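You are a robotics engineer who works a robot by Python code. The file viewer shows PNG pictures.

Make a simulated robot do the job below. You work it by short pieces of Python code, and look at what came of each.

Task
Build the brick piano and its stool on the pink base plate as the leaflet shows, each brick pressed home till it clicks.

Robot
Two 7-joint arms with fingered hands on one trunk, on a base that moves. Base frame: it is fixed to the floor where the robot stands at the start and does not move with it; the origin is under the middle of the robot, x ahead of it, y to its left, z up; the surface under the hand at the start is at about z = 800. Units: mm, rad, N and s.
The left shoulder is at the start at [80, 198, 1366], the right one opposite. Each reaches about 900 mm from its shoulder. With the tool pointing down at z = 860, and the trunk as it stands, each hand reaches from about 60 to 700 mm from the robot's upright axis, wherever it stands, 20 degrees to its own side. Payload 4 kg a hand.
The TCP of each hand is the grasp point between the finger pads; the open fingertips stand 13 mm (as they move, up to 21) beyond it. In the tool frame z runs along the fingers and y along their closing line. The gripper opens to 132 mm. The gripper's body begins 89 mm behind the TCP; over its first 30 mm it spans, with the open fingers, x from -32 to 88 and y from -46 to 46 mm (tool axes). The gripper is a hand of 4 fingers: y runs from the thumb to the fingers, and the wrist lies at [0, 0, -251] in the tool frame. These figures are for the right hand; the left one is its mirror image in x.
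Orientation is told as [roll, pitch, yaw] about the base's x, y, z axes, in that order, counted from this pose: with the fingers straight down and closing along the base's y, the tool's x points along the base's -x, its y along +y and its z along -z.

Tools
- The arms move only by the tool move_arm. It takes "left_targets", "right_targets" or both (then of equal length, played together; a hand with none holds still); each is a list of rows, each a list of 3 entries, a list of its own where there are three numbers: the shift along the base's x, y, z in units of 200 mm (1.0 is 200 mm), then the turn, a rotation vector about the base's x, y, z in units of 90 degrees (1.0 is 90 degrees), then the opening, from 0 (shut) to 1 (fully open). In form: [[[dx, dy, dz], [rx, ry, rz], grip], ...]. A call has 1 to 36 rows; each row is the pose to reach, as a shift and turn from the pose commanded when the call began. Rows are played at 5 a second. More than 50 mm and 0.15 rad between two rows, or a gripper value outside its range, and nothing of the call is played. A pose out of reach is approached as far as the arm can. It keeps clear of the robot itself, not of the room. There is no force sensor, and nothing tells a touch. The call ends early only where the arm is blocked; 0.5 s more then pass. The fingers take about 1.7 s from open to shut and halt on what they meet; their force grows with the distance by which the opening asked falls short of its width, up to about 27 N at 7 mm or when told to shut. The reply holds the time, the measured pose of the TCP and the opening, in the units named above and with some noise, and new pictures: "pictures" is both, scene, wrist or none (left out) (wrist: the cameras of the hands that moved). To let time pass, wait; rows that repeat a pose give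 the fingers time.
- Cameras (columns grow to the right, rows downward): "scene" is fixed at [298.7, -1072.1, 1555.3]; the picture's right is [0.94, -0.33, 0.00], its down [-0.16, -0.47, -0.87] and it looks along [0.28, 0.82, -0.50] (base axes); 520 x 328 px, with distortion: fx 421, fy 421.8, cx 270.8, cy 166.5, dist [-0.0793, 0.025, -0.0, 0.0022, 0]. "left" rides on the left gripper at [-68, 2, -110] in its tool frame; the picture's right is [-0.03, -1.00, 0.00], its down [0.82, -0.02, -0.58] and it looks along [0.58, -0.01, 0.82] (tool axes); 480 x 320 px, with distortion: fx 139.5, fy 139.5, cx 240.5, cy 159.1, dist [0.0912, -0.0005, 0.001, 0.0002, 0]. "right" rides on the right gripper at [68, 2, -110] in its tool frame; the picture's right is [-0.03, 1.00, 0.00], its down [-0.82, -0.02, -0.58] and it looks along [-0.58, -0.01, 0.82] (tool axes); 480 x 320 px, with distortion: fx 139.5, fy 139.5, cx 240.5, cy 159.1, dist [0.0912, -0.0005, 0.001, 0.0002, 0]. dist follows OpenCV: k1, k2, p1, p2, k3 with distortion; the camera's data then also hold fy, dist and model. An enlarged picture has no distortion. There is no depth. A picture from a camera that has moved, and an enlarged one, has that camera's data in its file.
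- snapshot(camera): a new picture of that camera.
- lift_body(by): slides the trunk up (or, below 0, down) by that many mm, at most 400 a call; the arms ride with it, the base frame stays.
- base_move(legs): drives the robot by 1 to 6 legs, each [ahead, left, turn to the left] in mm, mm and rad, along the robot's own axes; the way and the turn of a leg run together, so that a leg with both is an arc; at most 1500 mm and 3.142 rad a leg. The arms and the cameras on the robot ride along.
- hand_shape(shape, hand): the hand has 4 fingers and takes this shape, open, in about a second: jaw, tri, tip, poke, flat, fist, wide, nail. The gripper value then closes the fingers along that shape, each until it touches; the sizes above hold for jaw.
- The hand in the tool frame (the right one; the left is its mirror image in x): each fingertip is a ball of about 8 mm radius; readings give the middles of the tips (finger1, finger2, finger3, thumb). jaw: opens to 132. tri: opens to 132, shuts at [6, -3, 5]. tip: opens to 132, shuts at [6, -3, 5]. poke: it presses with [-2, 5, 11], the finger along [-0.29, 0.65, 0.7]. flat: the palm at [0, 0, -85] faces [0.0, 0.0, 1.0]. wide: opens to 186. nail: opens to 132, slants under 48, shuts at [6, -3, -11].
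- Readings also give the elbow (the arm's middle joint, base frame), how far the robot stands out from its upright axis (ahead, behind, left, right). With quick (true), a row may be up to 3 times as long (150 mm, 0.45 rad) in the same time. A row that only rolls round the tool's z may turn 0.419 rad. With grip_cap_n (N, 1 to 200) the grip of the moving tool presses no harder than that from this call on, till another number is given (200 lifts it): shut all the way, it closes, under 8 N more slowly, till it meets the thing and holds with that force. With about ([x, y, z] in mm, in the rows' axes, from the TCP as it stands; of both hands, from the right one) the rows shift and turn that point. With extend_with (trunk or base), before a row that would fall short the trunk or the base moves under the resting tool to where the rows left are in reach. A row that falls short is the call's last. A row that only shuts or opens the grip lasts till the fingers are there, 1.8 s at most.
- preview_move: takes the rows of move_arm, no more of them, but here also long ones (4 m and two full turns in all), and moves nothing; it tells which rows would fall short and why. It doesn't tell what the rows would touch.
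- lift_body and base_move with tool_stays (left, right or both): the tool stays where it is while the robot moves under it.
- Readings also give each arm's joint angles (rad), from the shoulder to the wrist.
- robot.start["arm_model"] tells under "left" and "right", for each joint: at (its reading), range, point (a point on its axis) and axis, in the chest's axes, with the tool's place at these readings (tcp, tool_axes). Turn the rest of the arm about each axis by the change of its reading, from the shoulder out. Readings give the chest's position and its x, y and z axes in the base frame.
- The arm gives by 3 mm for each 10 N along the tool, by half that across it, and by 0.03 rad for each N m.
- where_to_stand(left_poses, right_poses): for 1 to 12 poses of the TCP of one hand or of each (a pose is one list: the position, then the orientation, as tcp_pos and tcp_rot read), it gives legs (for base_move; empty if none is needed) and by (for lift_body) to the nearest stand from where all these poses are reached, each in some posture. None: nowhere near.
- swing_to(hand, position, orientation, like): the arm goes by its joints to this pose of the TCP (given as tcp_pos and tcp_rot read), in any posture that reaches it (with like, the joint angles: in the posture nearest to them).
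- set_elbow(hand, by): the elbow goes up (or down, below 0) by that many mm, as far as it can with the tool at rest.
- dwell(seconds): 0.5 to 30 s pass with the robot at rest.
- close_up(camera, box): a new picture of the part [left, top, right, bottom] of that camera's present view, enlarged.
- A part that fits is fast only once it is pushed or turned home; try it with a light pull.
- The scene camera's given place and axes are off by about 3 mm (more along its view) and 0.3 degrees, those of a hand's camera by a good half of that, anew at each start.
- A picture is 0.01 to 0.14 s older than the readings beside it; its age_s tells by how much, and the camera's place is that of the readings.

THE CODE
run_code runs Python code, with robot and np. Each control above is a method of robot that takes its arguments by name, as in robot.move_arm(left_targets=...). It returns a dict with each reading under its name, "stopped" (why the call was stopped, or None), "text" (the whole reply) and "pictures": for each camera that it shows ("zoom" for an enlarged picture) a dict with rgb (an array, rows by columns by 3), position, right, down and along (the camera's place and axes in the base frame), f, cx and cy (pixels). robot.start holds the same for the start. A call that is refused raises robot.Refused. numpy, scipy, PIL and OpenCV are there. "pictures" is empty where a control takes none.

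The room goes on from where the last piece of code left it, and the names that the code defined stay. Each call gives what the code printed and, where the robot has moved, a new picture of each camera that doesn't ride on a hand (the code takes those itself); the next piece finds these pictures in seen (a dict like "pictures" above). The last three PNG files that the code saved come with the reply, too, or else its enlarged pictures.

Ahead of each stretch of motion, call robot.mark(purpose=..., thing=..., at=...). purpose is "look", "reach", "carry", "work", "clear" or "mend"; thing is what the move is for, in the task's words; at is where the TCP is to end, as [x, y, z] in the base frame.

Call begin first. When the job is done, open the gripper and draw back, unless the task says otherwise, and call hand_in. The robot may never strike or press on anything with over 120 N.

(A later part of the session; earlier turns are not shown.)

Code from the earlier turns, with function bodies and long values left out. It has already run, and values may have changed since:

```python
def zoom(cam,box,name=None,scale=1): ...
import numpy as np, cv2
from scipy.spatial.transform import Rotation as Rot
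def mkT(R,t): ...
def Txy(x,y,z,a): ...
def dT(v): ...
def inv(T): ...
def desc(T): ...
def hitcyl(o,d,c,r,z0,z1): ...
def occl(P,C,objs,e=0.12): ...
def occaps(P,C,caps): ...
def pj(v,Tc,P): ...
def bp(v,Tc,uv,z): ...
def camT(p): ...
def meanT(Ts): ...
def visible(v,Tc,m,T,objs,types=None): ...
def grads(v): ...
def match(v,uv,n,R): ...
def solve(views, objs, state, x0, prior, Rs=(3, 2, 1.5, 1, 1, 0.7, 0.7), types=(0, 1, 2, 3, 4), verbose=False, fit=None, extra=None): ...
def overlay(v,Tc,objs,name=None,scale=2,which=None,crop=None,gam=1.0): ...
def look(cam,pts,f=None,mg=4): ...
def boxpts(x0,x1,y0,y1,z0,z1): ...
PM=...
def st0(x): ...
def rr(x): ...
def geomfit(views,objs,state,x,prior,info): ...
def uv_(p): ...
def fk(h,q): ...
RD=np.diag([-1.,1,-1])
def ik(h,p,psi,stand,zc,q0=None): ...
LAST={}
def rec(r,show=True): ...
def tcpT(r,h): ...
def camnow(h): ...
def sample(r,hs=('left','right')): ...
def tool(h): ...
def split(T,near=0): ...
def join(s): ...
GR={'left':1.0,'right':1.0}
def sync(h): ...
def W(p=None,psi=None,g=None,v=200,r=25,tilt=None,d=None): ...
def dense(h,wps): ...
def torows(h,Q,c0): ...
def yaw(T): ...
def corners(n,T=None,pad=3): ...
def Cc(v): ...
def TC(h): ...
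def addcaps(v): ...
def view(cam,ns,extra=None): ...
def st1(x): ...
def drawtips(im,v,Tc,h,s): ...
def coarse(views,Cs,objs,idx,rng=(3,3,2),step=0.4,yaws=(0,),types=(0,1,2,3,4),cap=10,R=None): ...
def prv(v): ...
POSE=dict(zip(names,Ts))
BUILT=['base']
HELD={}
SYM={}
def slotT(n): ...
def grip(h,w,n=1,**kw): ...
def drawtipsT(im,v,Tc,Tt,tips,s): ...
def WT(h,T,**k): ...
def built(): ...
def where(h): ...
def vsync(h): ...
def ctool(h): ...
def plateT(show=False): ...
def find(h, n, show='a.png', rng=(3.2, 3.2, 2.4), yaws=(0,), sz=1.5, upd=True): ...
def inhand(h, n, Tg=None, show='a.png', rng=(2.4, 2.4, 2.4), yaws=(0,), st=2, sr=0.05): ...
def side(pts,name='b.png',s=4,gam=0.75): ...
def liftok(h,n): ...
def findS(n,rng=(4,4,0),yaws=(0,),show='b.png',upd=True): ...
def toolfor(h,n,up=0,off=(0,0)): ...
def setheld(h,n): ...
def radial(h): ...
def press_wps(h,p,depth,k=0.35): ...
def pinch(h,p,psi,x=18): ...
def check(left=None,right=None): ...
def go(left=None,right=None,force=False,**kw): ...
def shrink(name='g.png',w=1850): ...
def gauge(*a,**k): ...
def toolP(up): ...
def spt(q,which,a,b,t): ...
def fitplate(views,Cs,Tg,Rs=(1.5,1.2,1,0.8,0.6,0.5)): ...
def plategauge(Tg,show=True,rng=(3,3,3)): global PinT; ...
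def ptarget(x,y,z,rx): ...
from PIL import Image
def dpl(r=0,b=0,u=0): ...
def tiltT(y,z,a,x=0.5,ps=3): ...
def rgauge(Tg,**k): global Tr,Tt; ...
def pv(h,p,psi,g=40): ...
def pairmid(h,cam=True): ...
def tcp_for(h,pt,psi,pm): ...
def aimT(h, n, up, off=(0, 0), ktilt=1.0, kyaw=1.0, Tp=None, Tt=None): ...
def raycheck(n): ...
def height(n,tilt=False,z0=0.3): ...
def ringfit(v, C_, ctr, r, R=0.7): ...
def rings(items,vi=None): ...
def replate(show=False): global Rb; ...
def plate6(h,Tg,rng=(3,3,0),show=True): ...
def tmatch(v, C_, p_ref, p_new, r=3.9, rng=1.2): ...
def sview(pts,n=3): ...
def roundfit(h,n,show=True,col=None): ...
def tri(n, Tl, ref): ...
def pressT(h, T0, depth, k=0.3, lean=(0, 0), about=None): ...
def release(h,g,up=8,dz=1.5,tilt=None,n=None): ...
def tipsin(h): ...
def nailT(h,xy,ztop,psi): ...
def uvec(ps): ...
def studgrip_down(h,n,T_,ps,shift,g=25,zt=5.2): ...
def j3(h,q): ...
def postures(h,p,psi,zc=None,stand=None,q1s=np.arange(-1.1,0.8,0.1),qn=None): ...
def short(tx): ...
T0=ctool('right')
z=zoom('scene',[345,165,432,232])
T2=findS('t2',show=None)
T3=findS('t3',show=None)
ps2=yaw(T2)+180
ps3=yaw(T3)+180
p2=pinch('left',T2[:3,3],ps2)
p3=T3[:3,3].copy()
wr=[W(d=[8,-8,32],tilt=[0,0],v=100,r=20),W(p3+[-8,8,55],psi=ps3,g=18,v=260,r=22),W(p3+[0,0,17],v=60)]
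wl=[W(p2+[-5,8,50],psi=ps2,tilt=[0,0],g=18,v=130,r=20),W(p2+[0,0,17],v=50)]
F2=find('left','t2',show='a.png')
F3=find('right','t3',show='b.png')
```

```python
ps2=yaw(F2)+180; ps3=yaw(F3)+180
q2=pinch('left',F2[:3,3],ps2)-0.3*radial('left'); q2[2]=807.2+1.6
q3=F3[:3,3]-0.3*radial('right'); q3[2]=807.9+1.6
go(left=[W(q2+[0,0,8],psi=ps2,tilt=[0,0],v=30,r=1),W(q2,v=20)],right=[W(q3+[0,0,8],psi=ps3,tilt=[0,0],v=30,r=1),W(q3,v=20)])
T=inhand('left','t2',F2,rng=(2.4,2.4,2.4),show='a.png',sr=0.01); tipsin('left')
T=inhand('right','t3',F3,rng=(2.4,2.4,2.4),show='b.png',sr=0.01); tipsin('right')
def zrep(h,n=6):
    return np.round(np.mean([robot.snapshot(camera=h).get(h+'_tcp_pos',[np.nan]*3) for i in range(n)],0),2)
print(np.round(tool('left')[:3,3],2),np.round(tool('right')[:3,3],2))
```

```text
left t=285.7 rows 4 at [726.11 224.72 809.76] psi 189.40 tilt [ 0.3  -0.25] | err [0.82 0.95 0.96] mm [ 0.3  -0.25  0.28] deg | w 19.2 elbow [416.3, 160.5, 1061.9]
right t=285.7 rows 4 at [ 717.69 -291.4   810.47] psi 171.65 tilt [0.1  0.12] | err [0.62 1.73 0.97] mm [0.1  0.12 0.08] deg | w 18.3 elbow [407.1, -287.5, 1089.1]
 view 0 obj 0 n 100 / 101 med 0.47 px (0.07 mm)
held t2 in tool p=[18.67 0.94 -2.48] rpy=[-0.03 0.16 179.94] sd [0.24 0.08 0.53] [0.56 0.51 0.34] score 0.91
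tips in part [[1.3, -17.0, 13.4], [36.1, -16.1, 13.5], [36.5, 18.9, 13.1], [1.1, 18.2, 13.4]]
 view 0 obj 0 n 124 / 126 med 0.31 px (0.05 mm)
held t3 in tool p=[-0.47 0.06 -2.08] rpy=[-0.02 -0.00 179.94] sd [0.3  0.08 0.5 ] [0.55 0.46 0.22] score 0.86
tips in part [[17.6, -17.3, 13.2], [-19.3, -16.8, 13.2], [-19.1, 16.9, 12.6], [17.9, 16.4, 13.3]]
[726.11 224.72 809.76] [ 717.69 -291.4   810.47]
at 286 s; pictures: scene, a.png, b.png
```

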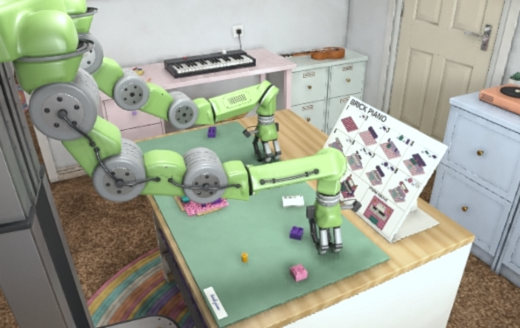

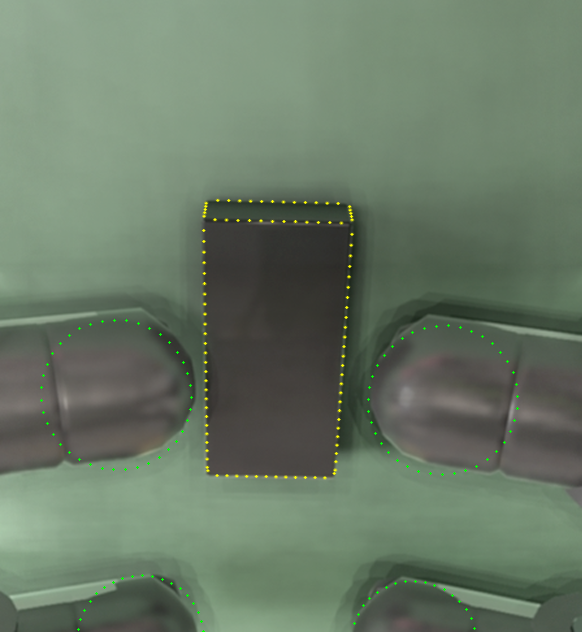

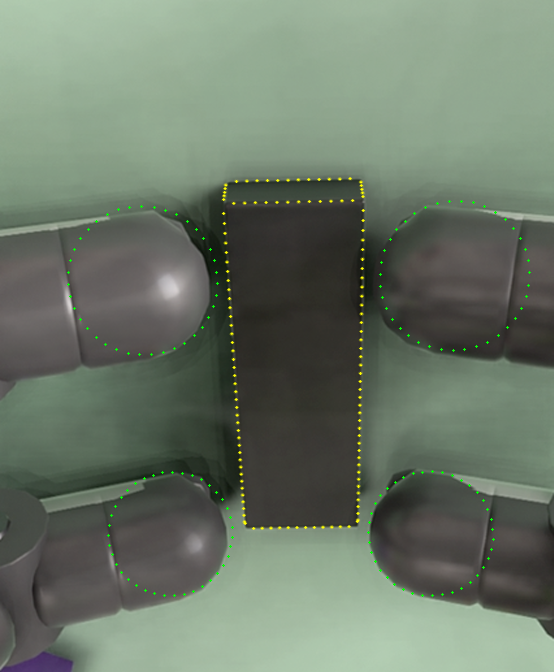

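```python
go(left=[W(d=[0,-0.5,-0.7],v=10)],right=[W(d=[0,0,-0.7],v=10)])
r=rec(robot.move_arm(left_targets=[[[0,0,0],[0,0,0],0]],right_targets=[[[0,0,0],[0,0,0],0]],grip_cap_n=5)); GR['left']=GR['right']=0.0
print(r['clock'],r['left_fingertips'],r['right_fingertips'])
SYM['t2']=SYM['t3']=0
robot.mark(purpose='carry',thing='black tiles',at=[float(x) for x in toolfor('left','t2',0)[:3,3]])
go(left=[W(d=[0,0,18],v=40)],right=[W(d=[0,0,18],v=40)])
T=inhand('left','t2',tool('left')@HELD['left'][1],rng=(2.4,2.4,2.4),show='a.png'); tipsin('left')
T=inhand('right','t3',tool('right')@HELD['right'][1],rng=(2.4,2.4,2.4),show='b.png'); tipsin('right')
```

```text
left t=286.1 rows 1 at [726.75 225.12 808.51] psi 189.38 tilt [ 0.26 -0.21] | err [1.46 1.85 0.41] mm [ 0.26 -0.21  0.26] deg | w 19.2 elbow [416.3, 160.5, 1061.9]
right t=286.1 rows 1 at [ 715.97 -290.22  809.36] psi 171.68 tilt [0.21 0.19] | err [-1.11  2.91  0.56] mm [0.21 0.19 0.11] deg | w 18.3 elbow [407.1, -287.5, 1089.1]
287.7 [[-17.3, 13.6, -10.7], [17.3, 7.4, -12.6], [18.7, -6.0, -11.6], [-18.5, -13.5, -11.3]] [[18.3, 13.6, -10.9], [-17.8, 13.5, -10.8], [-17.9, -13.3, -11.4], [19.5, -12.8, -11.4]]
left t=288.8 rows 3 at [724.56 222.05 826.58] psi 189.35 tilt [ 0.14 -0.21] | err [-0.73 -1.22  0.48] mm [ 0.14 -0.21  0.24] deg | w 5.1 elbow [418.3, 160.4, 1065.8]
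right t=288.8 rows 3 at [ 718.05 -290.71  827.83] psi 171.61 tilt [ 0.17 -0.  ] | err [0.97 2.43 1.03] mm [ 0.17 -0.    0.04] deg | w 10.4 elbow [405.5, -288.4, 1092.3]
 view 0 obj 0 n 56 / 79 med 0.35 px (0.05 mm)
held t2 in tool p=[17.85 1.31 -3.17] rpy=[-0.69 -0.90 -179.75] sd [0.46 0.43 0.9 ] [2.45 1.21 1.24] score 0.49
tips in part [[0.7, -12.5, 13.7], [35.4, -6.4, 15.1], [36.8, 7.0, 14.3], [-0.4, 14.6, 14.7]]
 view 0 obj 0 n 82 / 83 med 0.16 px (0.02 mm)
held t3 in tool p=[-0.29 -0.64 -2.13] rpy=[0.12 0.96 -179.77] sd [0.44 0.2  0.7 ] [1.95 0.79 0.35] score 0.85
tips in part [[17.7, -14.3, 13.4], [-18.4, -14.0, 12.7], [-18.4, 12.8, 13.2], [19.0, 12.1, 13.8]]
at 289 s; pictures: scene, a.png, b.png
```

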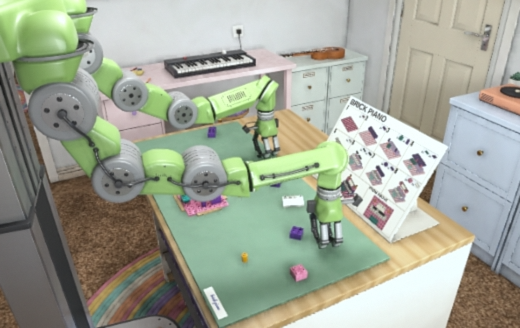

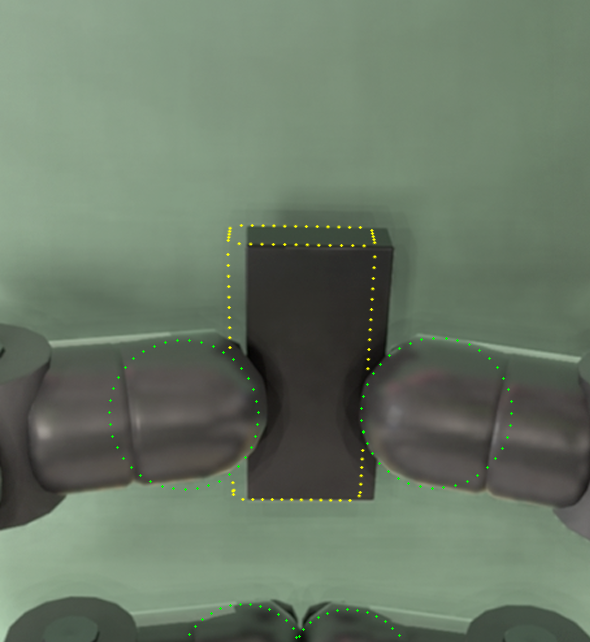

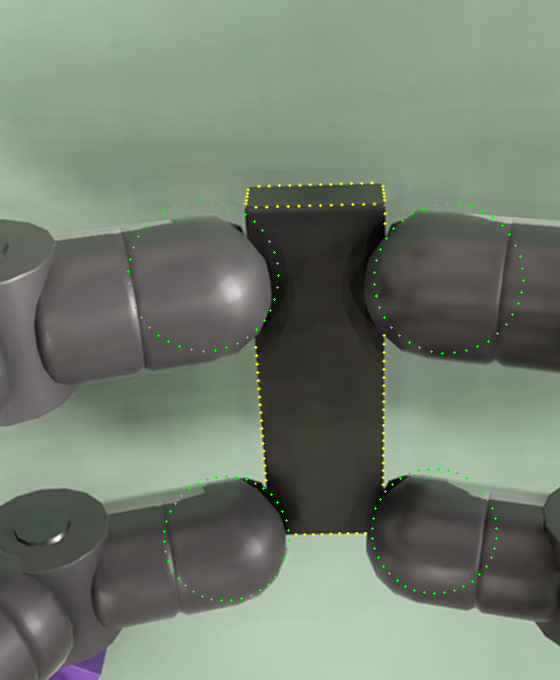

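```python
T=inhand('left','t2',tool('left')@HELD['left'][1]@Txy(0,1.9,0.8,0),rng=(1.2,1.2,1.2),yaws=(-1,0,1),show='a.png'); tipsin('left')
```

```text
view 0 obj 0 n 91 / 93 med 0.32 px (0.05 mm)
held t2 in tool p=[17.88 -0.36 -3.11] rpy=[-2.28 -1.01 179.89] sd [0.3  0.11 0.61] [1.21 0.96 0.34] score 0.72
tips in part [[0.8, -14.5, 13.2], [35.5, -8.3, 14.8], [36.8, 5.1, 14.3], [-0.4, 12.6, 14.9]]
at 289 s; pictures: a.png
```

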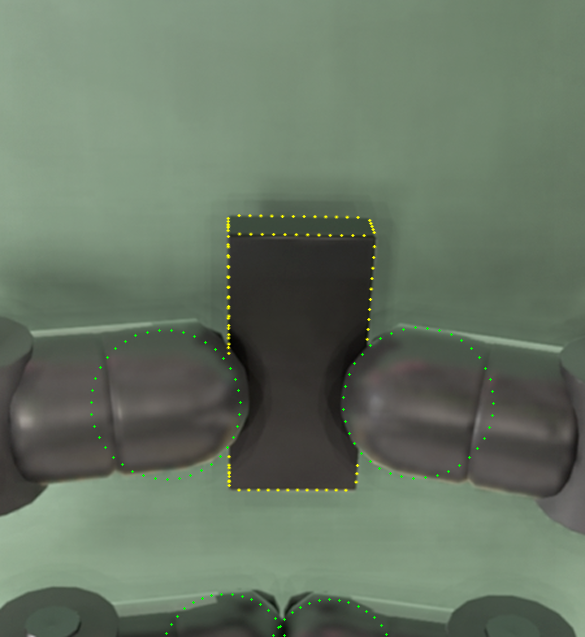

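```python
def level(h,k=0.4,z=None):
    n,H=HELD[h]; D=mkT(RD,[0,0,0]); M=D@H; e=Rot.from_matrix(M[:3,:3]).as_euler('xyz'); e[:2]*=k
    M[:3,:3]=Rot.from_euler('xyz',e).as_matrix()
    if z is not None: M[2,3]=z
    HELD[h]=(n,inv(D)@M)
level('left',0.4,-2.7)
Tt=toolfor('left','t2',8.5); p=Tt[:3,3]; print(desc(Tt))
wp=[W(d=[-20,-10,45],v=120,r=25),W(p+[18,10,24],psi=98,v=220,r=18),WT('left',Tt,v=60)]
go(left=wp)
E=gauge('left','t2',sr=0.025)
```

```text
p=[453.18 65.03 857.45] rpy=[-179.09 0.40 -81.71]
left t=292.5 rows 16 at [454.92  63.44 858.92] psi 98.56 tilt [-0.02 -0.87] | err [ 1.74 -1.59  1.47] mm [-0.55 -0.02  0.28] deg | w 0.0 elbow [158.8, 112.0, 1008.3]
GAUGE t2 off slot (right,back,up): p=[0.71 -1.55 9.81] rpy=[0.09 -0.49 -0.00] sd [0.6  0.37 1.66] [1.42 1.33 1.37] score 0.51
    [('left', 26, 56, 0.15)] scene shift [-0.09  0.14 -0.  ]
    vision - cmd [ 0.84 -1.62  1.79] [-0.52 -0.16  0.26]
    in tool p=[18.93 1.71 -2.97] rpy=[-0.91 -0.36 179.64]
at 292 s; pictures: scene, g.png
```

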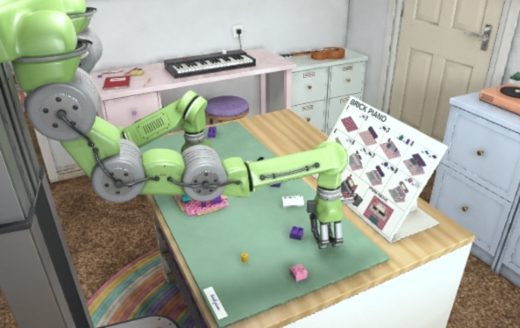

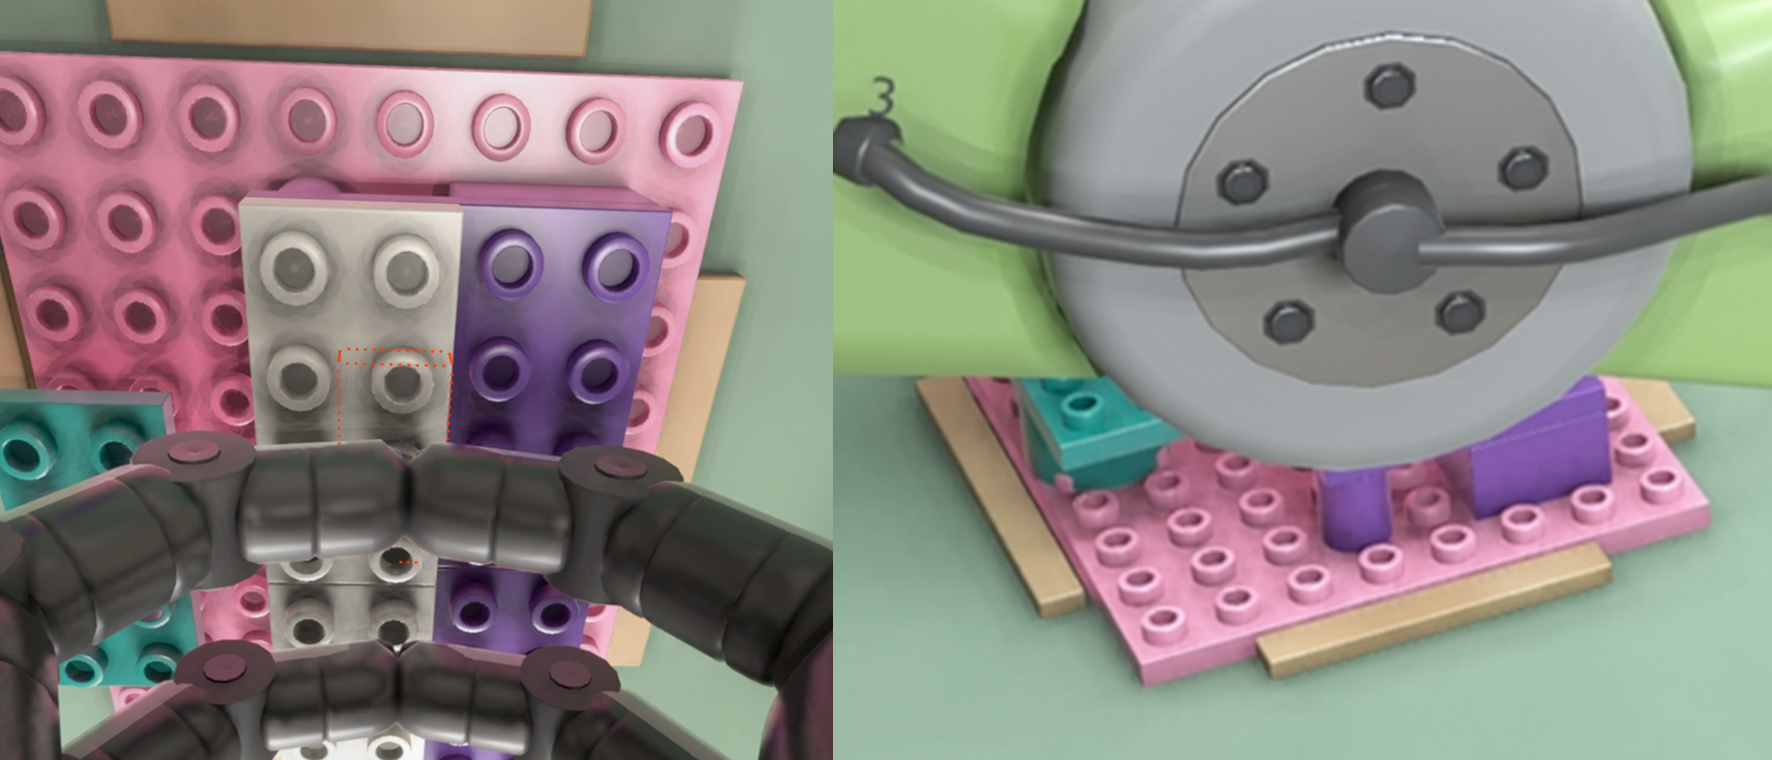

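```python
HELD['left']=None
z=zoom('scene',[225,135,305,185]); Image.fromarray(z['rgb']).resize((1040,656),Image.LANCZOS).save('a.png')
r=robot.snapshot(camera='left'); Image.fromarray(r['pictures']['left']['rgb']).resize((960,640),Image.LANCZOS).save('b.png')
r=robot.snapshot(camera='right'); Image.fromarray(r['pictures']['right']['rgb']).resize((960,640),Image.LANCZOS).save('c.png')
print(r['text'][:900])
```

```text
taken
at 292 s; pictures: a.png, b.png, c.png
```

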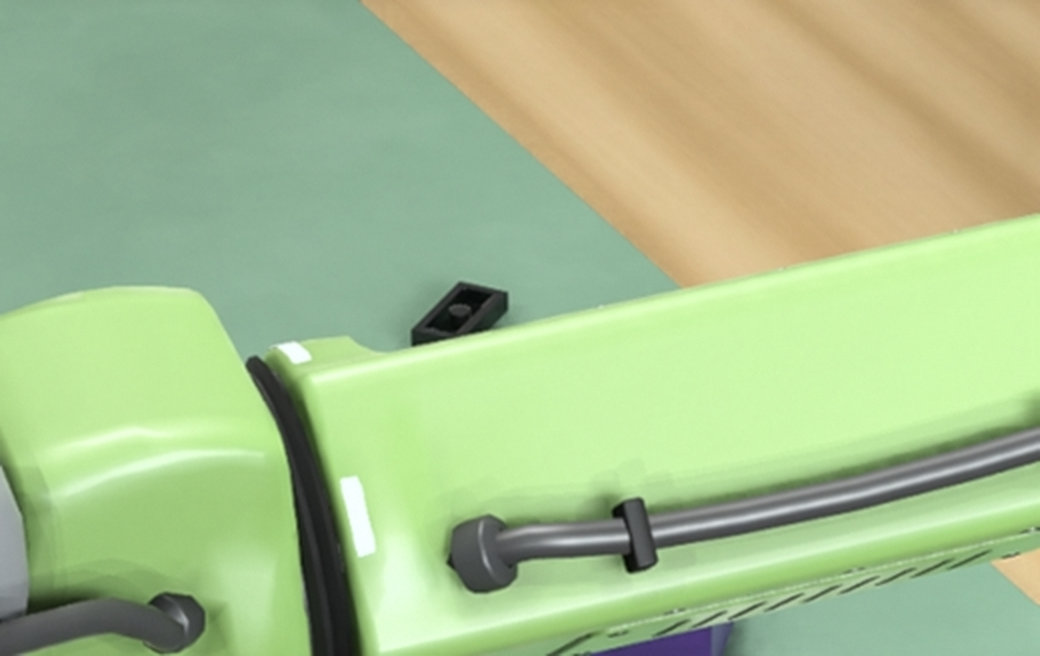

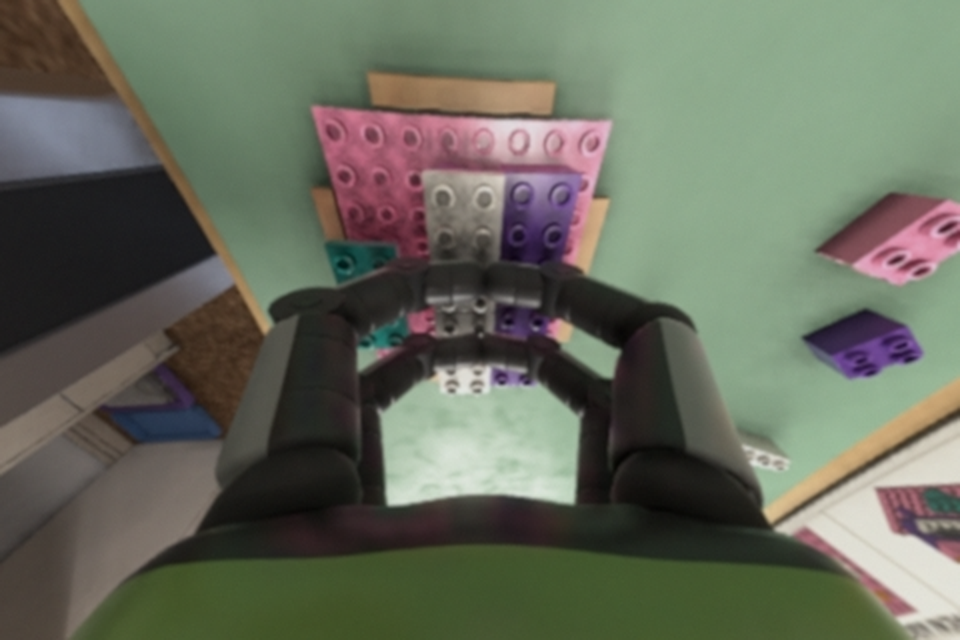

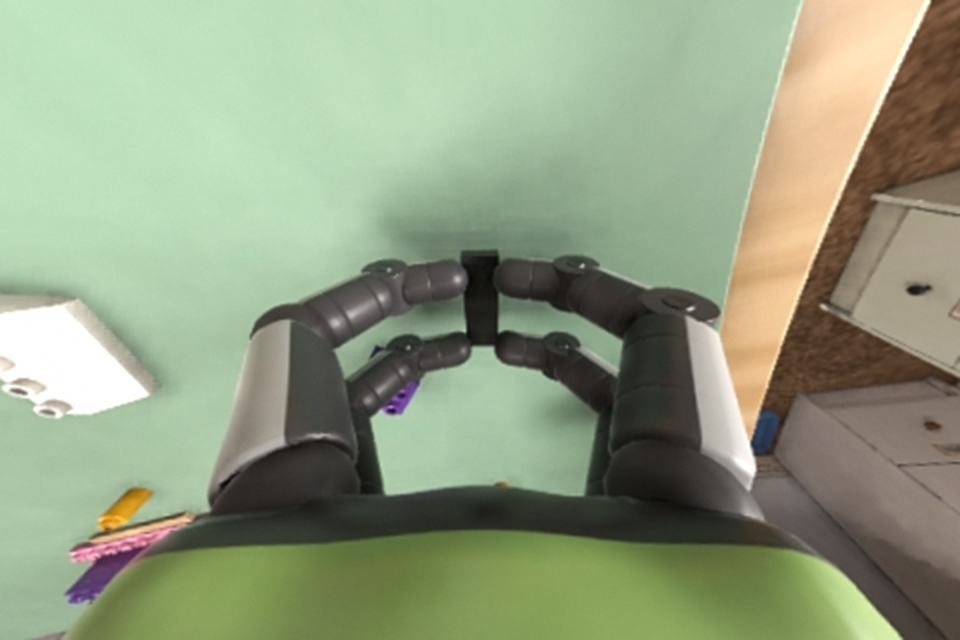

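```python
H0=HELD['right']
T=inhand('right','t3',tool('right')@HELD['right'][1],rng=(1.6,1.6,1.6),show=None); tipsin('right')
z=zoom('scene',[305,222,355,256]); Image.fromarray(z['rgb']).resize((z['rgb'].shape[1]*2,z['rgb'].shape[0]*2),Image.LANCZOS).save('a.png')
z=zoom('right',[200,120,280,185]); im=(255*(z['rgb']/255.)**0.55).astype(np.uint8); Image.fromarray(im).resize((im.shape[1]*2,im.shape[0]*2),Image.LANCZOS).save('b.png')
z=zoom('left',[200,120,280,185]); im=(255*(z['rgb']/255.)**0.55).astype(np.uint8); Image.fromarray(im).resize((im.shape[1]*2,im.shape[0]*2),Image.LANCZOS).save('c.png')
print(LAST['left_fingertips'],LAST['right_fingertips'],LAST['right_width'],PM['t2'].keys(),{k:v for k,v in PM['t2'].items() if np.isscalar(v)})
```

```text
view 0 obj 0 n 84 / 85 med 0.09 px (0.01 mm)
held t3 in tool p=[-0.25 -0.62 -1.86] rpy=[-0.09 -0.29 -179.70] sd [0.47 0.2  0.75] [1.96 0.79 0.33] score 0.70
tips in part [[18.0, -14.3, 12.6], [-18.1, -14.0, 12.7], [-18.0, 12.8, 13.4], [19.4, 12.1, 13.2]]
[[-18.0, 5.4, -12.3], [17.5, 6.0, -10.0], [17.5, -5.7, -10.5], [-17.6, -6.3, -11.6]] [[18.3, 13.6, -10.9], [-17.8, 13.5, -10.8], [-17.9, -13.3, -11.4], [19.5, -12.8, -11.4]] 10.4 dict_keys(['kind', 'nx', 'ny', 'h', 'studs']) {'kind': 'tile', 'nx': 2, 'ny': 1, 'h': 6.4}
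at 292 s; pictures: a.png, b.png, c.png
```

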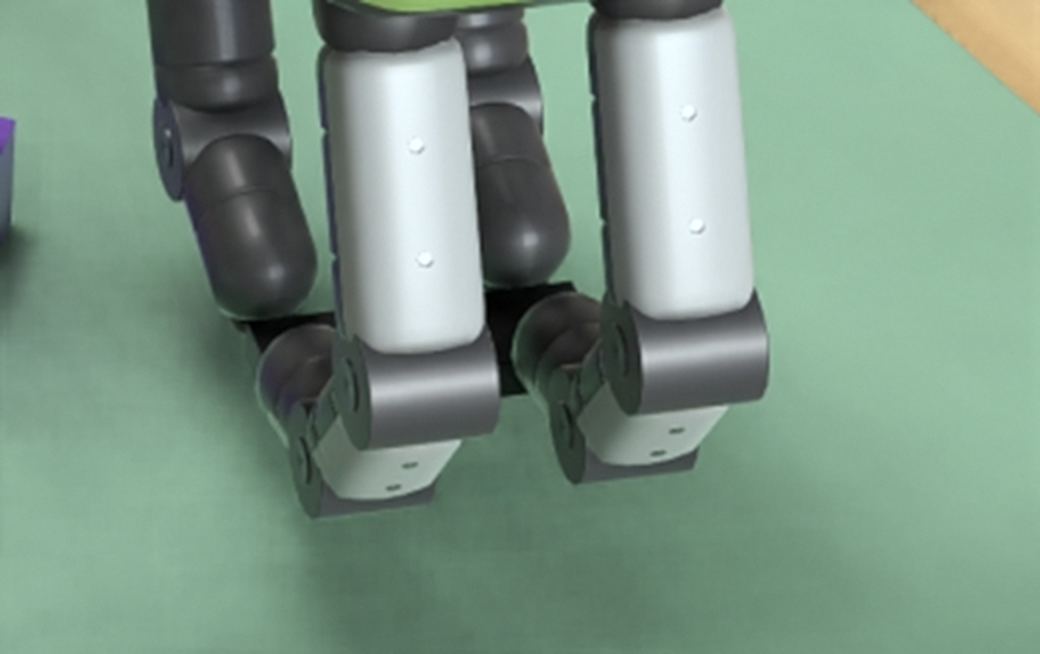

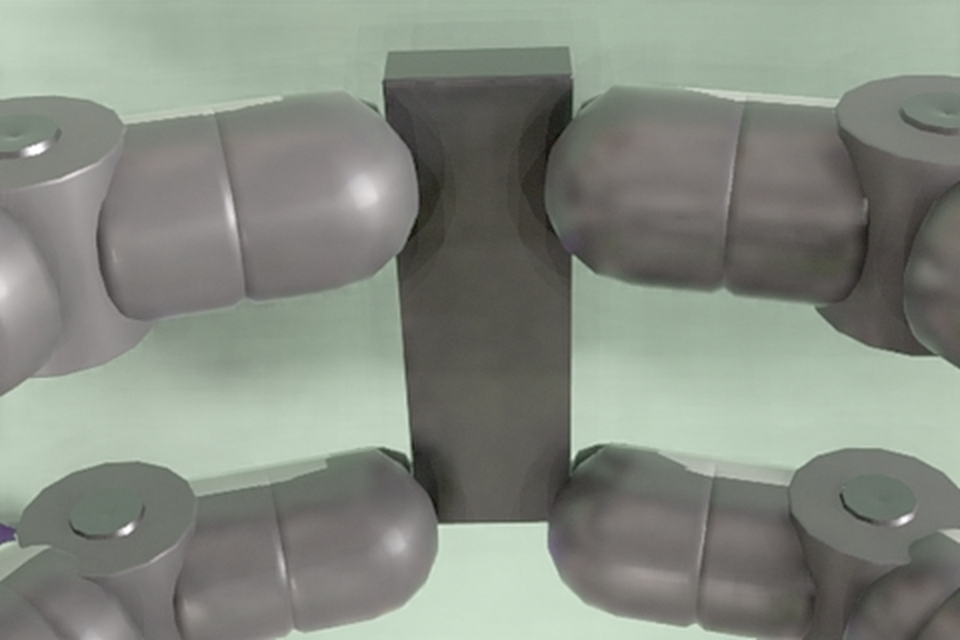

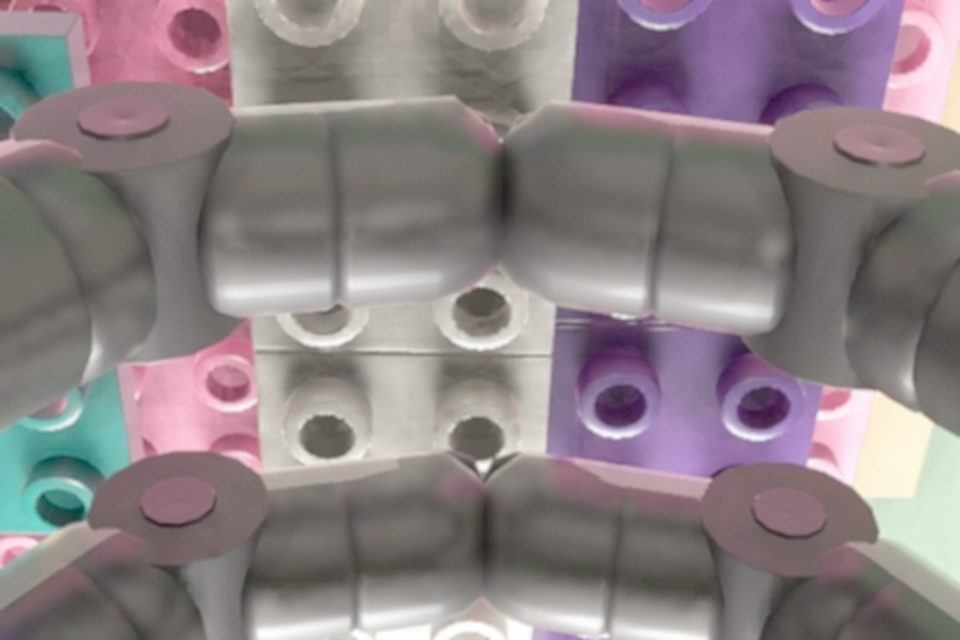

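```python
z=zoom('scene',[225,135,305,185]); print(z['rgb'].shape); Image.new('RGB',(8,8)).save('n.png')
def bpz(z,uv,zz):
    d=np.array(z['right'])*(uv[0]-z['cx'])/z['f']+np.array(z['down'])*(uv[1]-z['cy'])/z['f']+np.array(z['along']); o=np.array(z['position']); return o+d*(zz-o[2])/d[2]
sx=z['rgb'].shape[1]/1040; sy=z['rgb'].shape[0]/656
P=[bpz(z,(u*sx,v*sy),814.4) for u,v in [(460,282),(508,291),(413,333),(460,312)]]
print(np.round(P,1),np.linalg.norm(P[0]-P[2]),np.linalg.norm(P[0]-P[1]),np.degrees(np.arctan2(*(P[0]-P[2])[1::-1])))
```

```text
(327, 520, 3)
[[713.2 239.6 814.4]
 [724.4 230.  814.4]
 [691.4 215.3 814.4]
 [707.7 222.6 814.4]] 32.5973505413014 14.794928191877785 48.213800359386305
at 292 s; pictures: n.png
```

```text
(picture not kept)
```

```python
POSE['t2']=Txy(707.9,222.6,807.99,np.radians(48.2))
level('right',0.3,-1.9)
Tt=toolfor('right','t3',8.5); p=Tt[:3,3]; print(desc(Tt))
wr=[W(d=[-12,12,48],v=70,r=25),W(p+[22,-24,24],psi=98,v=200,r=20),WT('right',Tt,v=60)]
pl=POSE['t2'][:3,3]+18*uvec(138)
wl=[W(d=[10,8,28],tilt=[0,0],v=120,r=20),W(pl+[0,0,62],psi=138,g=38,v=220)]
robot.mark(purpose='carry',thing='black 1x3 tile',at=[float(x) for x in toolfor('right','t3',0)[:3,3]])
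go(wl,wr)
E=gauge('right','t3',sr=0.02)
```

```text
p=[458.31 27.53 856.79] rpy=[-179.97 0.09 -82.12]
left t=296.7 rows 16 at [693.67 237.04 868.1 ] psi 137.77 tilt [0.24 0.46] | err [-0.86  2.4  -1.89] mm [ 0.24  0.46 -0.23] deg | w 36.5 elbow [395.8, 164.3, 1065.4]
right t=296.7 rows 16 at [457.4   28.76 857.38] psi 97.84 tilt [ 0.11 -0.4 ] | err [-0.91  1.22  0.6 ] mm [ 0.02 -0.38 -0.03] deg | w 10.6 elbow [255.1, -192.5, 1015.4]
GAUGE t3 off slot (right,back,up): p=[-0.27 0.15 7.63] rpy=[0.39 0.12 0.23] sd [0.27 0.13 0.41] [1.03 0.49 0.32] score 0.89
    [('right', 82, 83, 0.07), ('scene', 60, 79, 0.19)] scene shift [ 0.05 -0.06  0.  ]
    vision - cmd [-0.02  0.36 -0.71] [ 0.08 -0.24 -0.04]
    in tool p=[-0.35 -0.72 -2.06] rpy=[0.12 -0.01 -179.43]
at 297 s; pictures: scene, g.png
```

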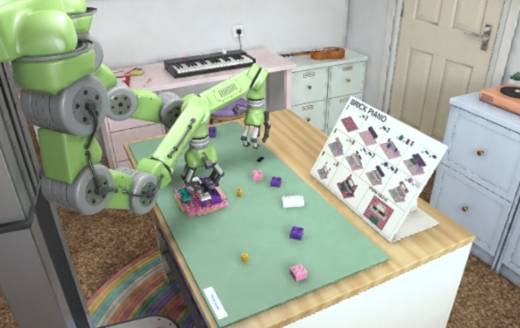

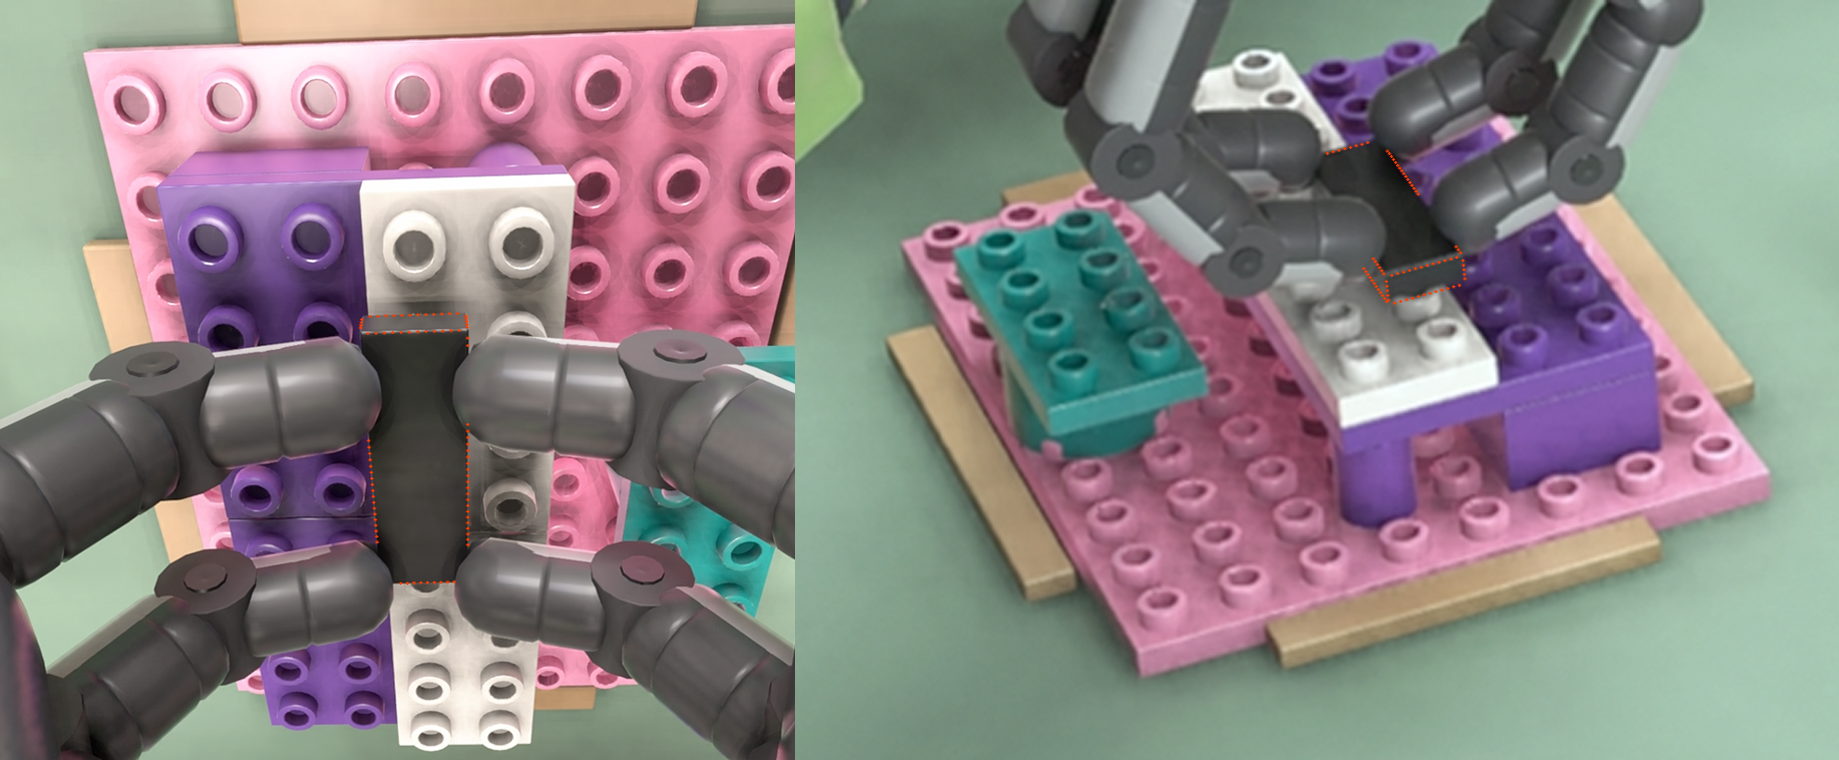

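```python
Tt=aimT('right','t3',2.3,off=(0.1,-0.2),ktilt=0.5)
go(right=[WT('right',Tt,v=15)])
E=gauge('right','t3',store=False,sr=0.02)
```

```text
right t=297.5 rows 2 at [458.86  29.07 852.13] psi 97.84 tilt [ 0.07 -0.42] | err [0.84 1.59 1.38] mm [-0.01 -0.35  0.24] deg | w 10.7 elbow [254.5, -191.4, 1016.2]
GAUGE t3 off slot (right,back,up): p=[0.96 0.63 4.14] rpy=[0.37 -0.60 -0.10] sd [0.27 0.14 0.4 ] [1.02 0.46 0.33] score 0.88
    [('right', 80, 83, 0.05), ('scene', 61, 75, 0.23)] scene shift [ 0.06 -0.05  0.  ]
    vision - cmd [ 0.75 -0.17  0.76] [ 0.18 -0.27  0.22]
    in tool p=[-0.93 -0.84 -0.98] rpy=[-0.00 -0.81 -179.75]
at 297 s; pictures: scene, g.png
```

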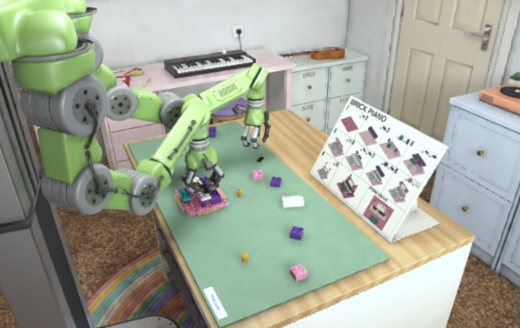

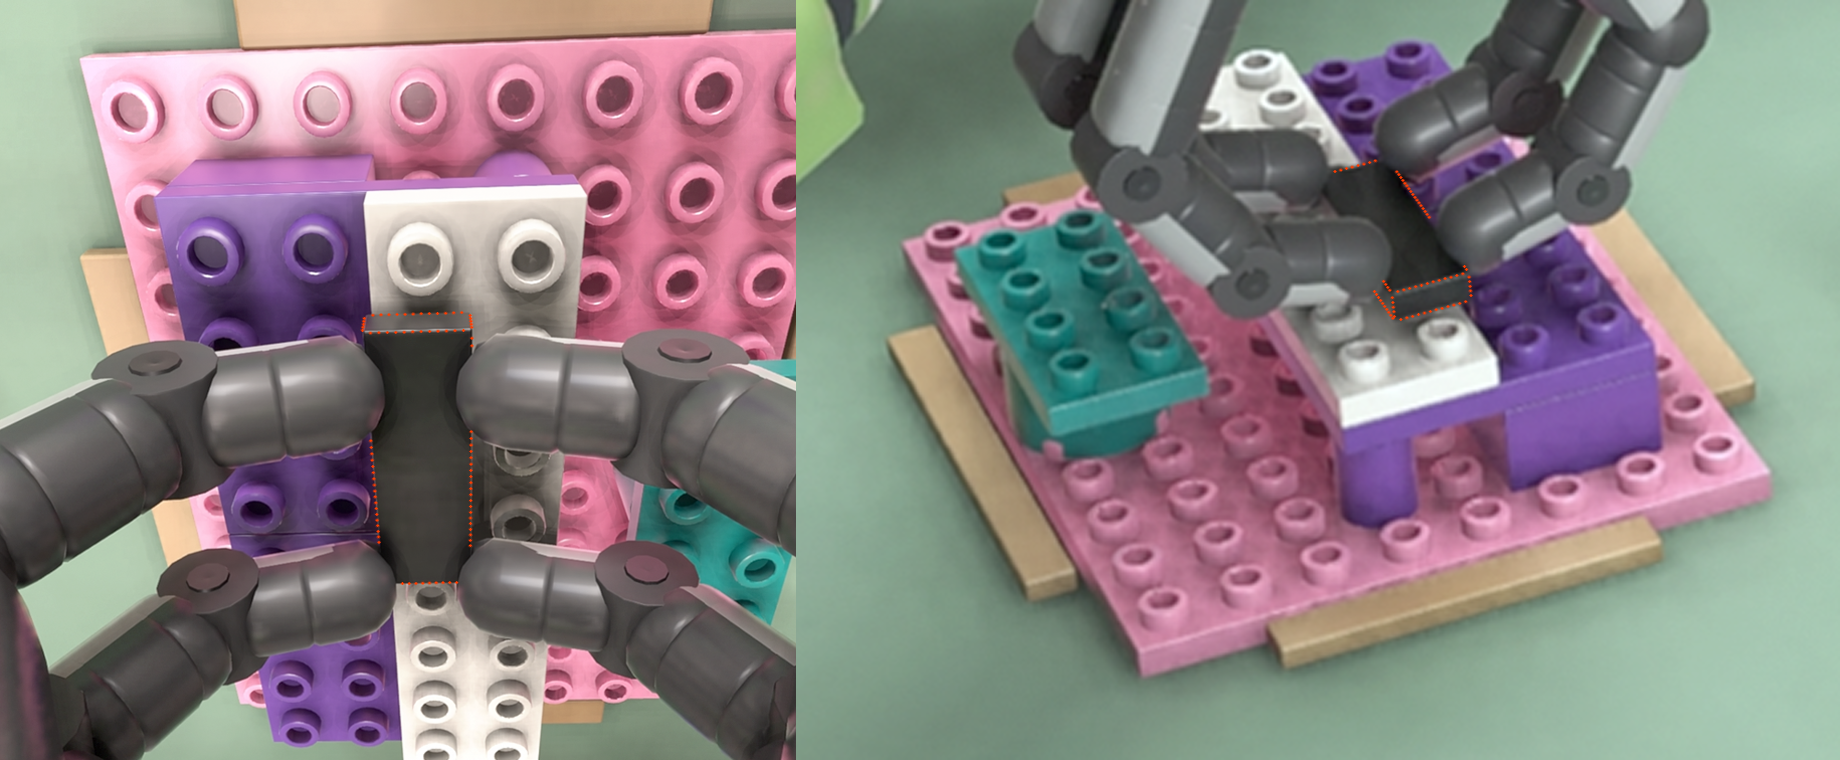

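```python
go(right=[W(d=dpl(-1.15,-0.8,0.1),v=8)])
E=gauge('right','t3',store=False,sr=0.02)
```

```text
right t=298.1 rows 1 at [458.26  30.7  850.89] psi 97.85 tilt [ 0.03 -0.43] | err [1.21 2.19 0.04] mm [-0.05 -0.36  0.25] deg | w 10.5 elbow [254.5, -191.4, 1016.2]
GAUGE t3 off slot (right,back,up): p=[0.08 -0.11 3.68] rpy=[0.23 -0.90 0.34] sd [0.26 0.13 0.37] [1.02 0.45 0.35] score 0.89
    [('right', 81, 83, 0.06), ('scene', 60, 75, 0.16)] scene shift [ 0.21 -0.03  0.  ]
    vision - cmd [ 1.01 -0.28  0.02] [ 0.11 -0.2   0.25]
    in tool p=[-1.06 -0.65 -0.80] rpy=[-0.06 -1.05 -179.33]
at 298 s; pictures: scene, g.png
```

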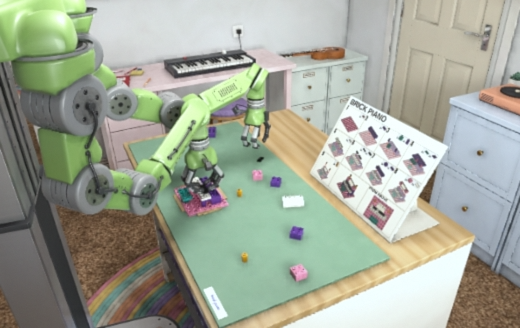

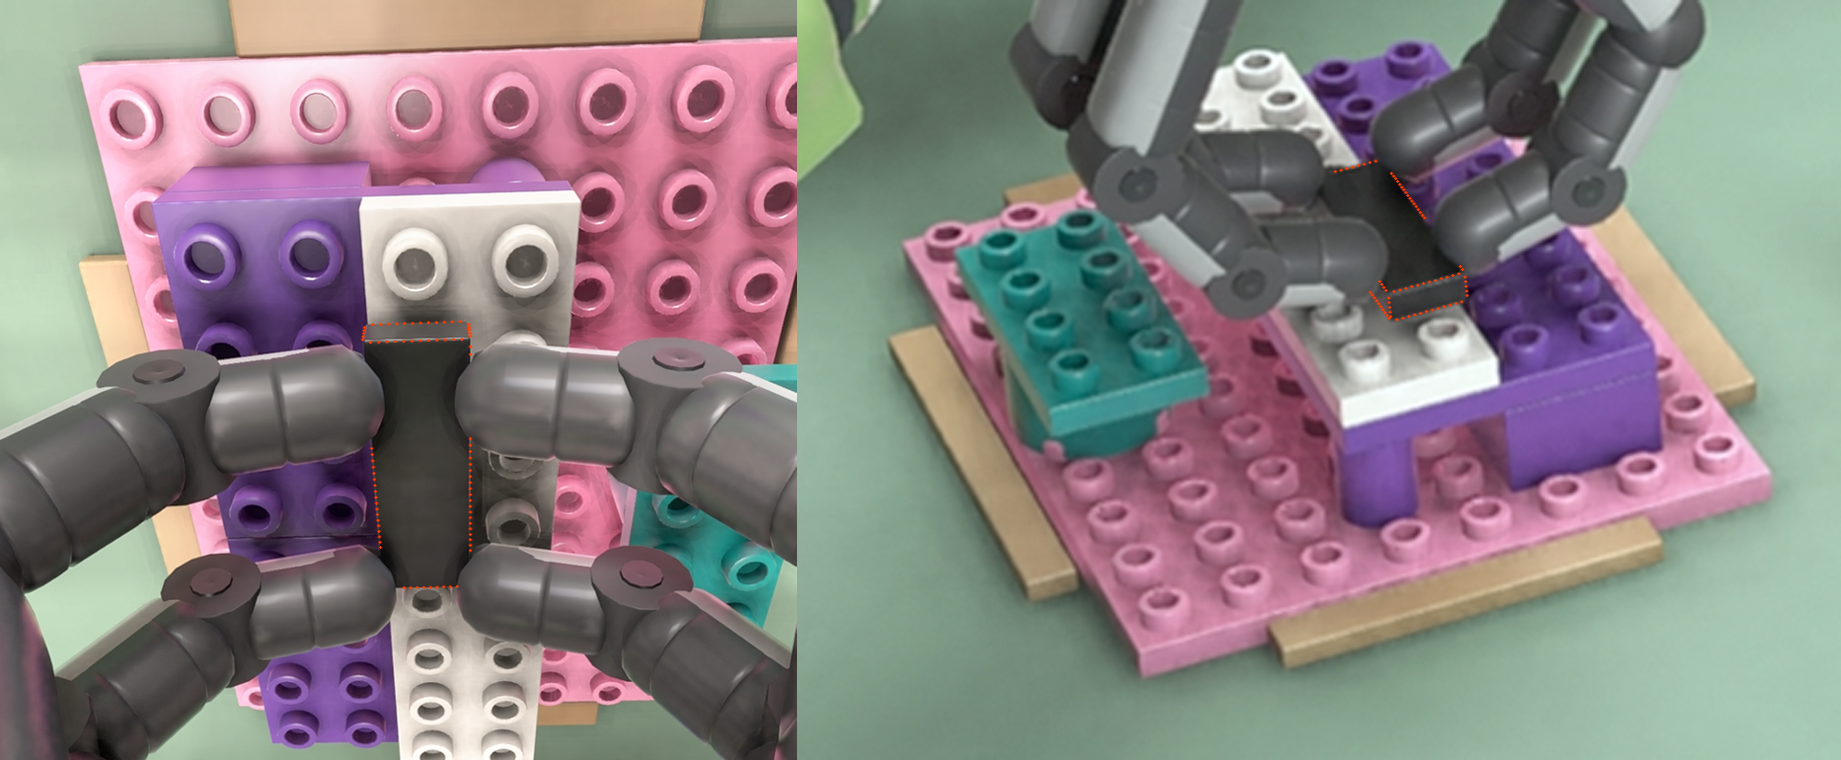

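```python
robot.mark(purpose='work',thing='black 1x3 tile',at=[float(x) for x in toolfor('right','t3',0)[:3,3]])
T0=ctool('right')
go(right=[WT('right',pressT('right',T0,5.5,k=0.3),v=15)])
E=gauge('right','t3',Tg=slotT('t3')@Txy(0,0,2.6,0),rng=(0.8,0.8,2),store=False,sr=0.03); tipsin('right')
```

```text
right t=298.9 rows 2 at [457.78  29.41 846.82] psi 97.71 tilt [ 0.08 -0.67] | err [1.81 2.15 1.47] mm [-0.   -0.6   0.11] deg | w 11.1 elbow [253.3, -191.5, 1018.4]
GAUGE t3 off slot (right,back,up): p=[0.09 -0.21 0.96] rpy=[-0.09 -0.88 0.18] sd [0.27 0.16 0.41] [1.39 0.51 0.39] score 0.88
    [('right', 80, 82, 0.09), ('scene', 55, 63, 0.19)] scene shift [ 0.23  0.   -0.  ]
    vision - cmd [1.8  0.91 2.49] [ 0.14 -0.36  0.25]
    in tool p=[-1.05 -0.85 -0.49] rpy=[-0.55 -1.03 -179.48]
tips in part [[17.2, -12.9, 10.9], [-18.8, -14.3, 11.5], [-18.6, 12.5, 12.3], [18.7, 12.8, 11.3]]
at 299 s; pictures: scene, g.png
```

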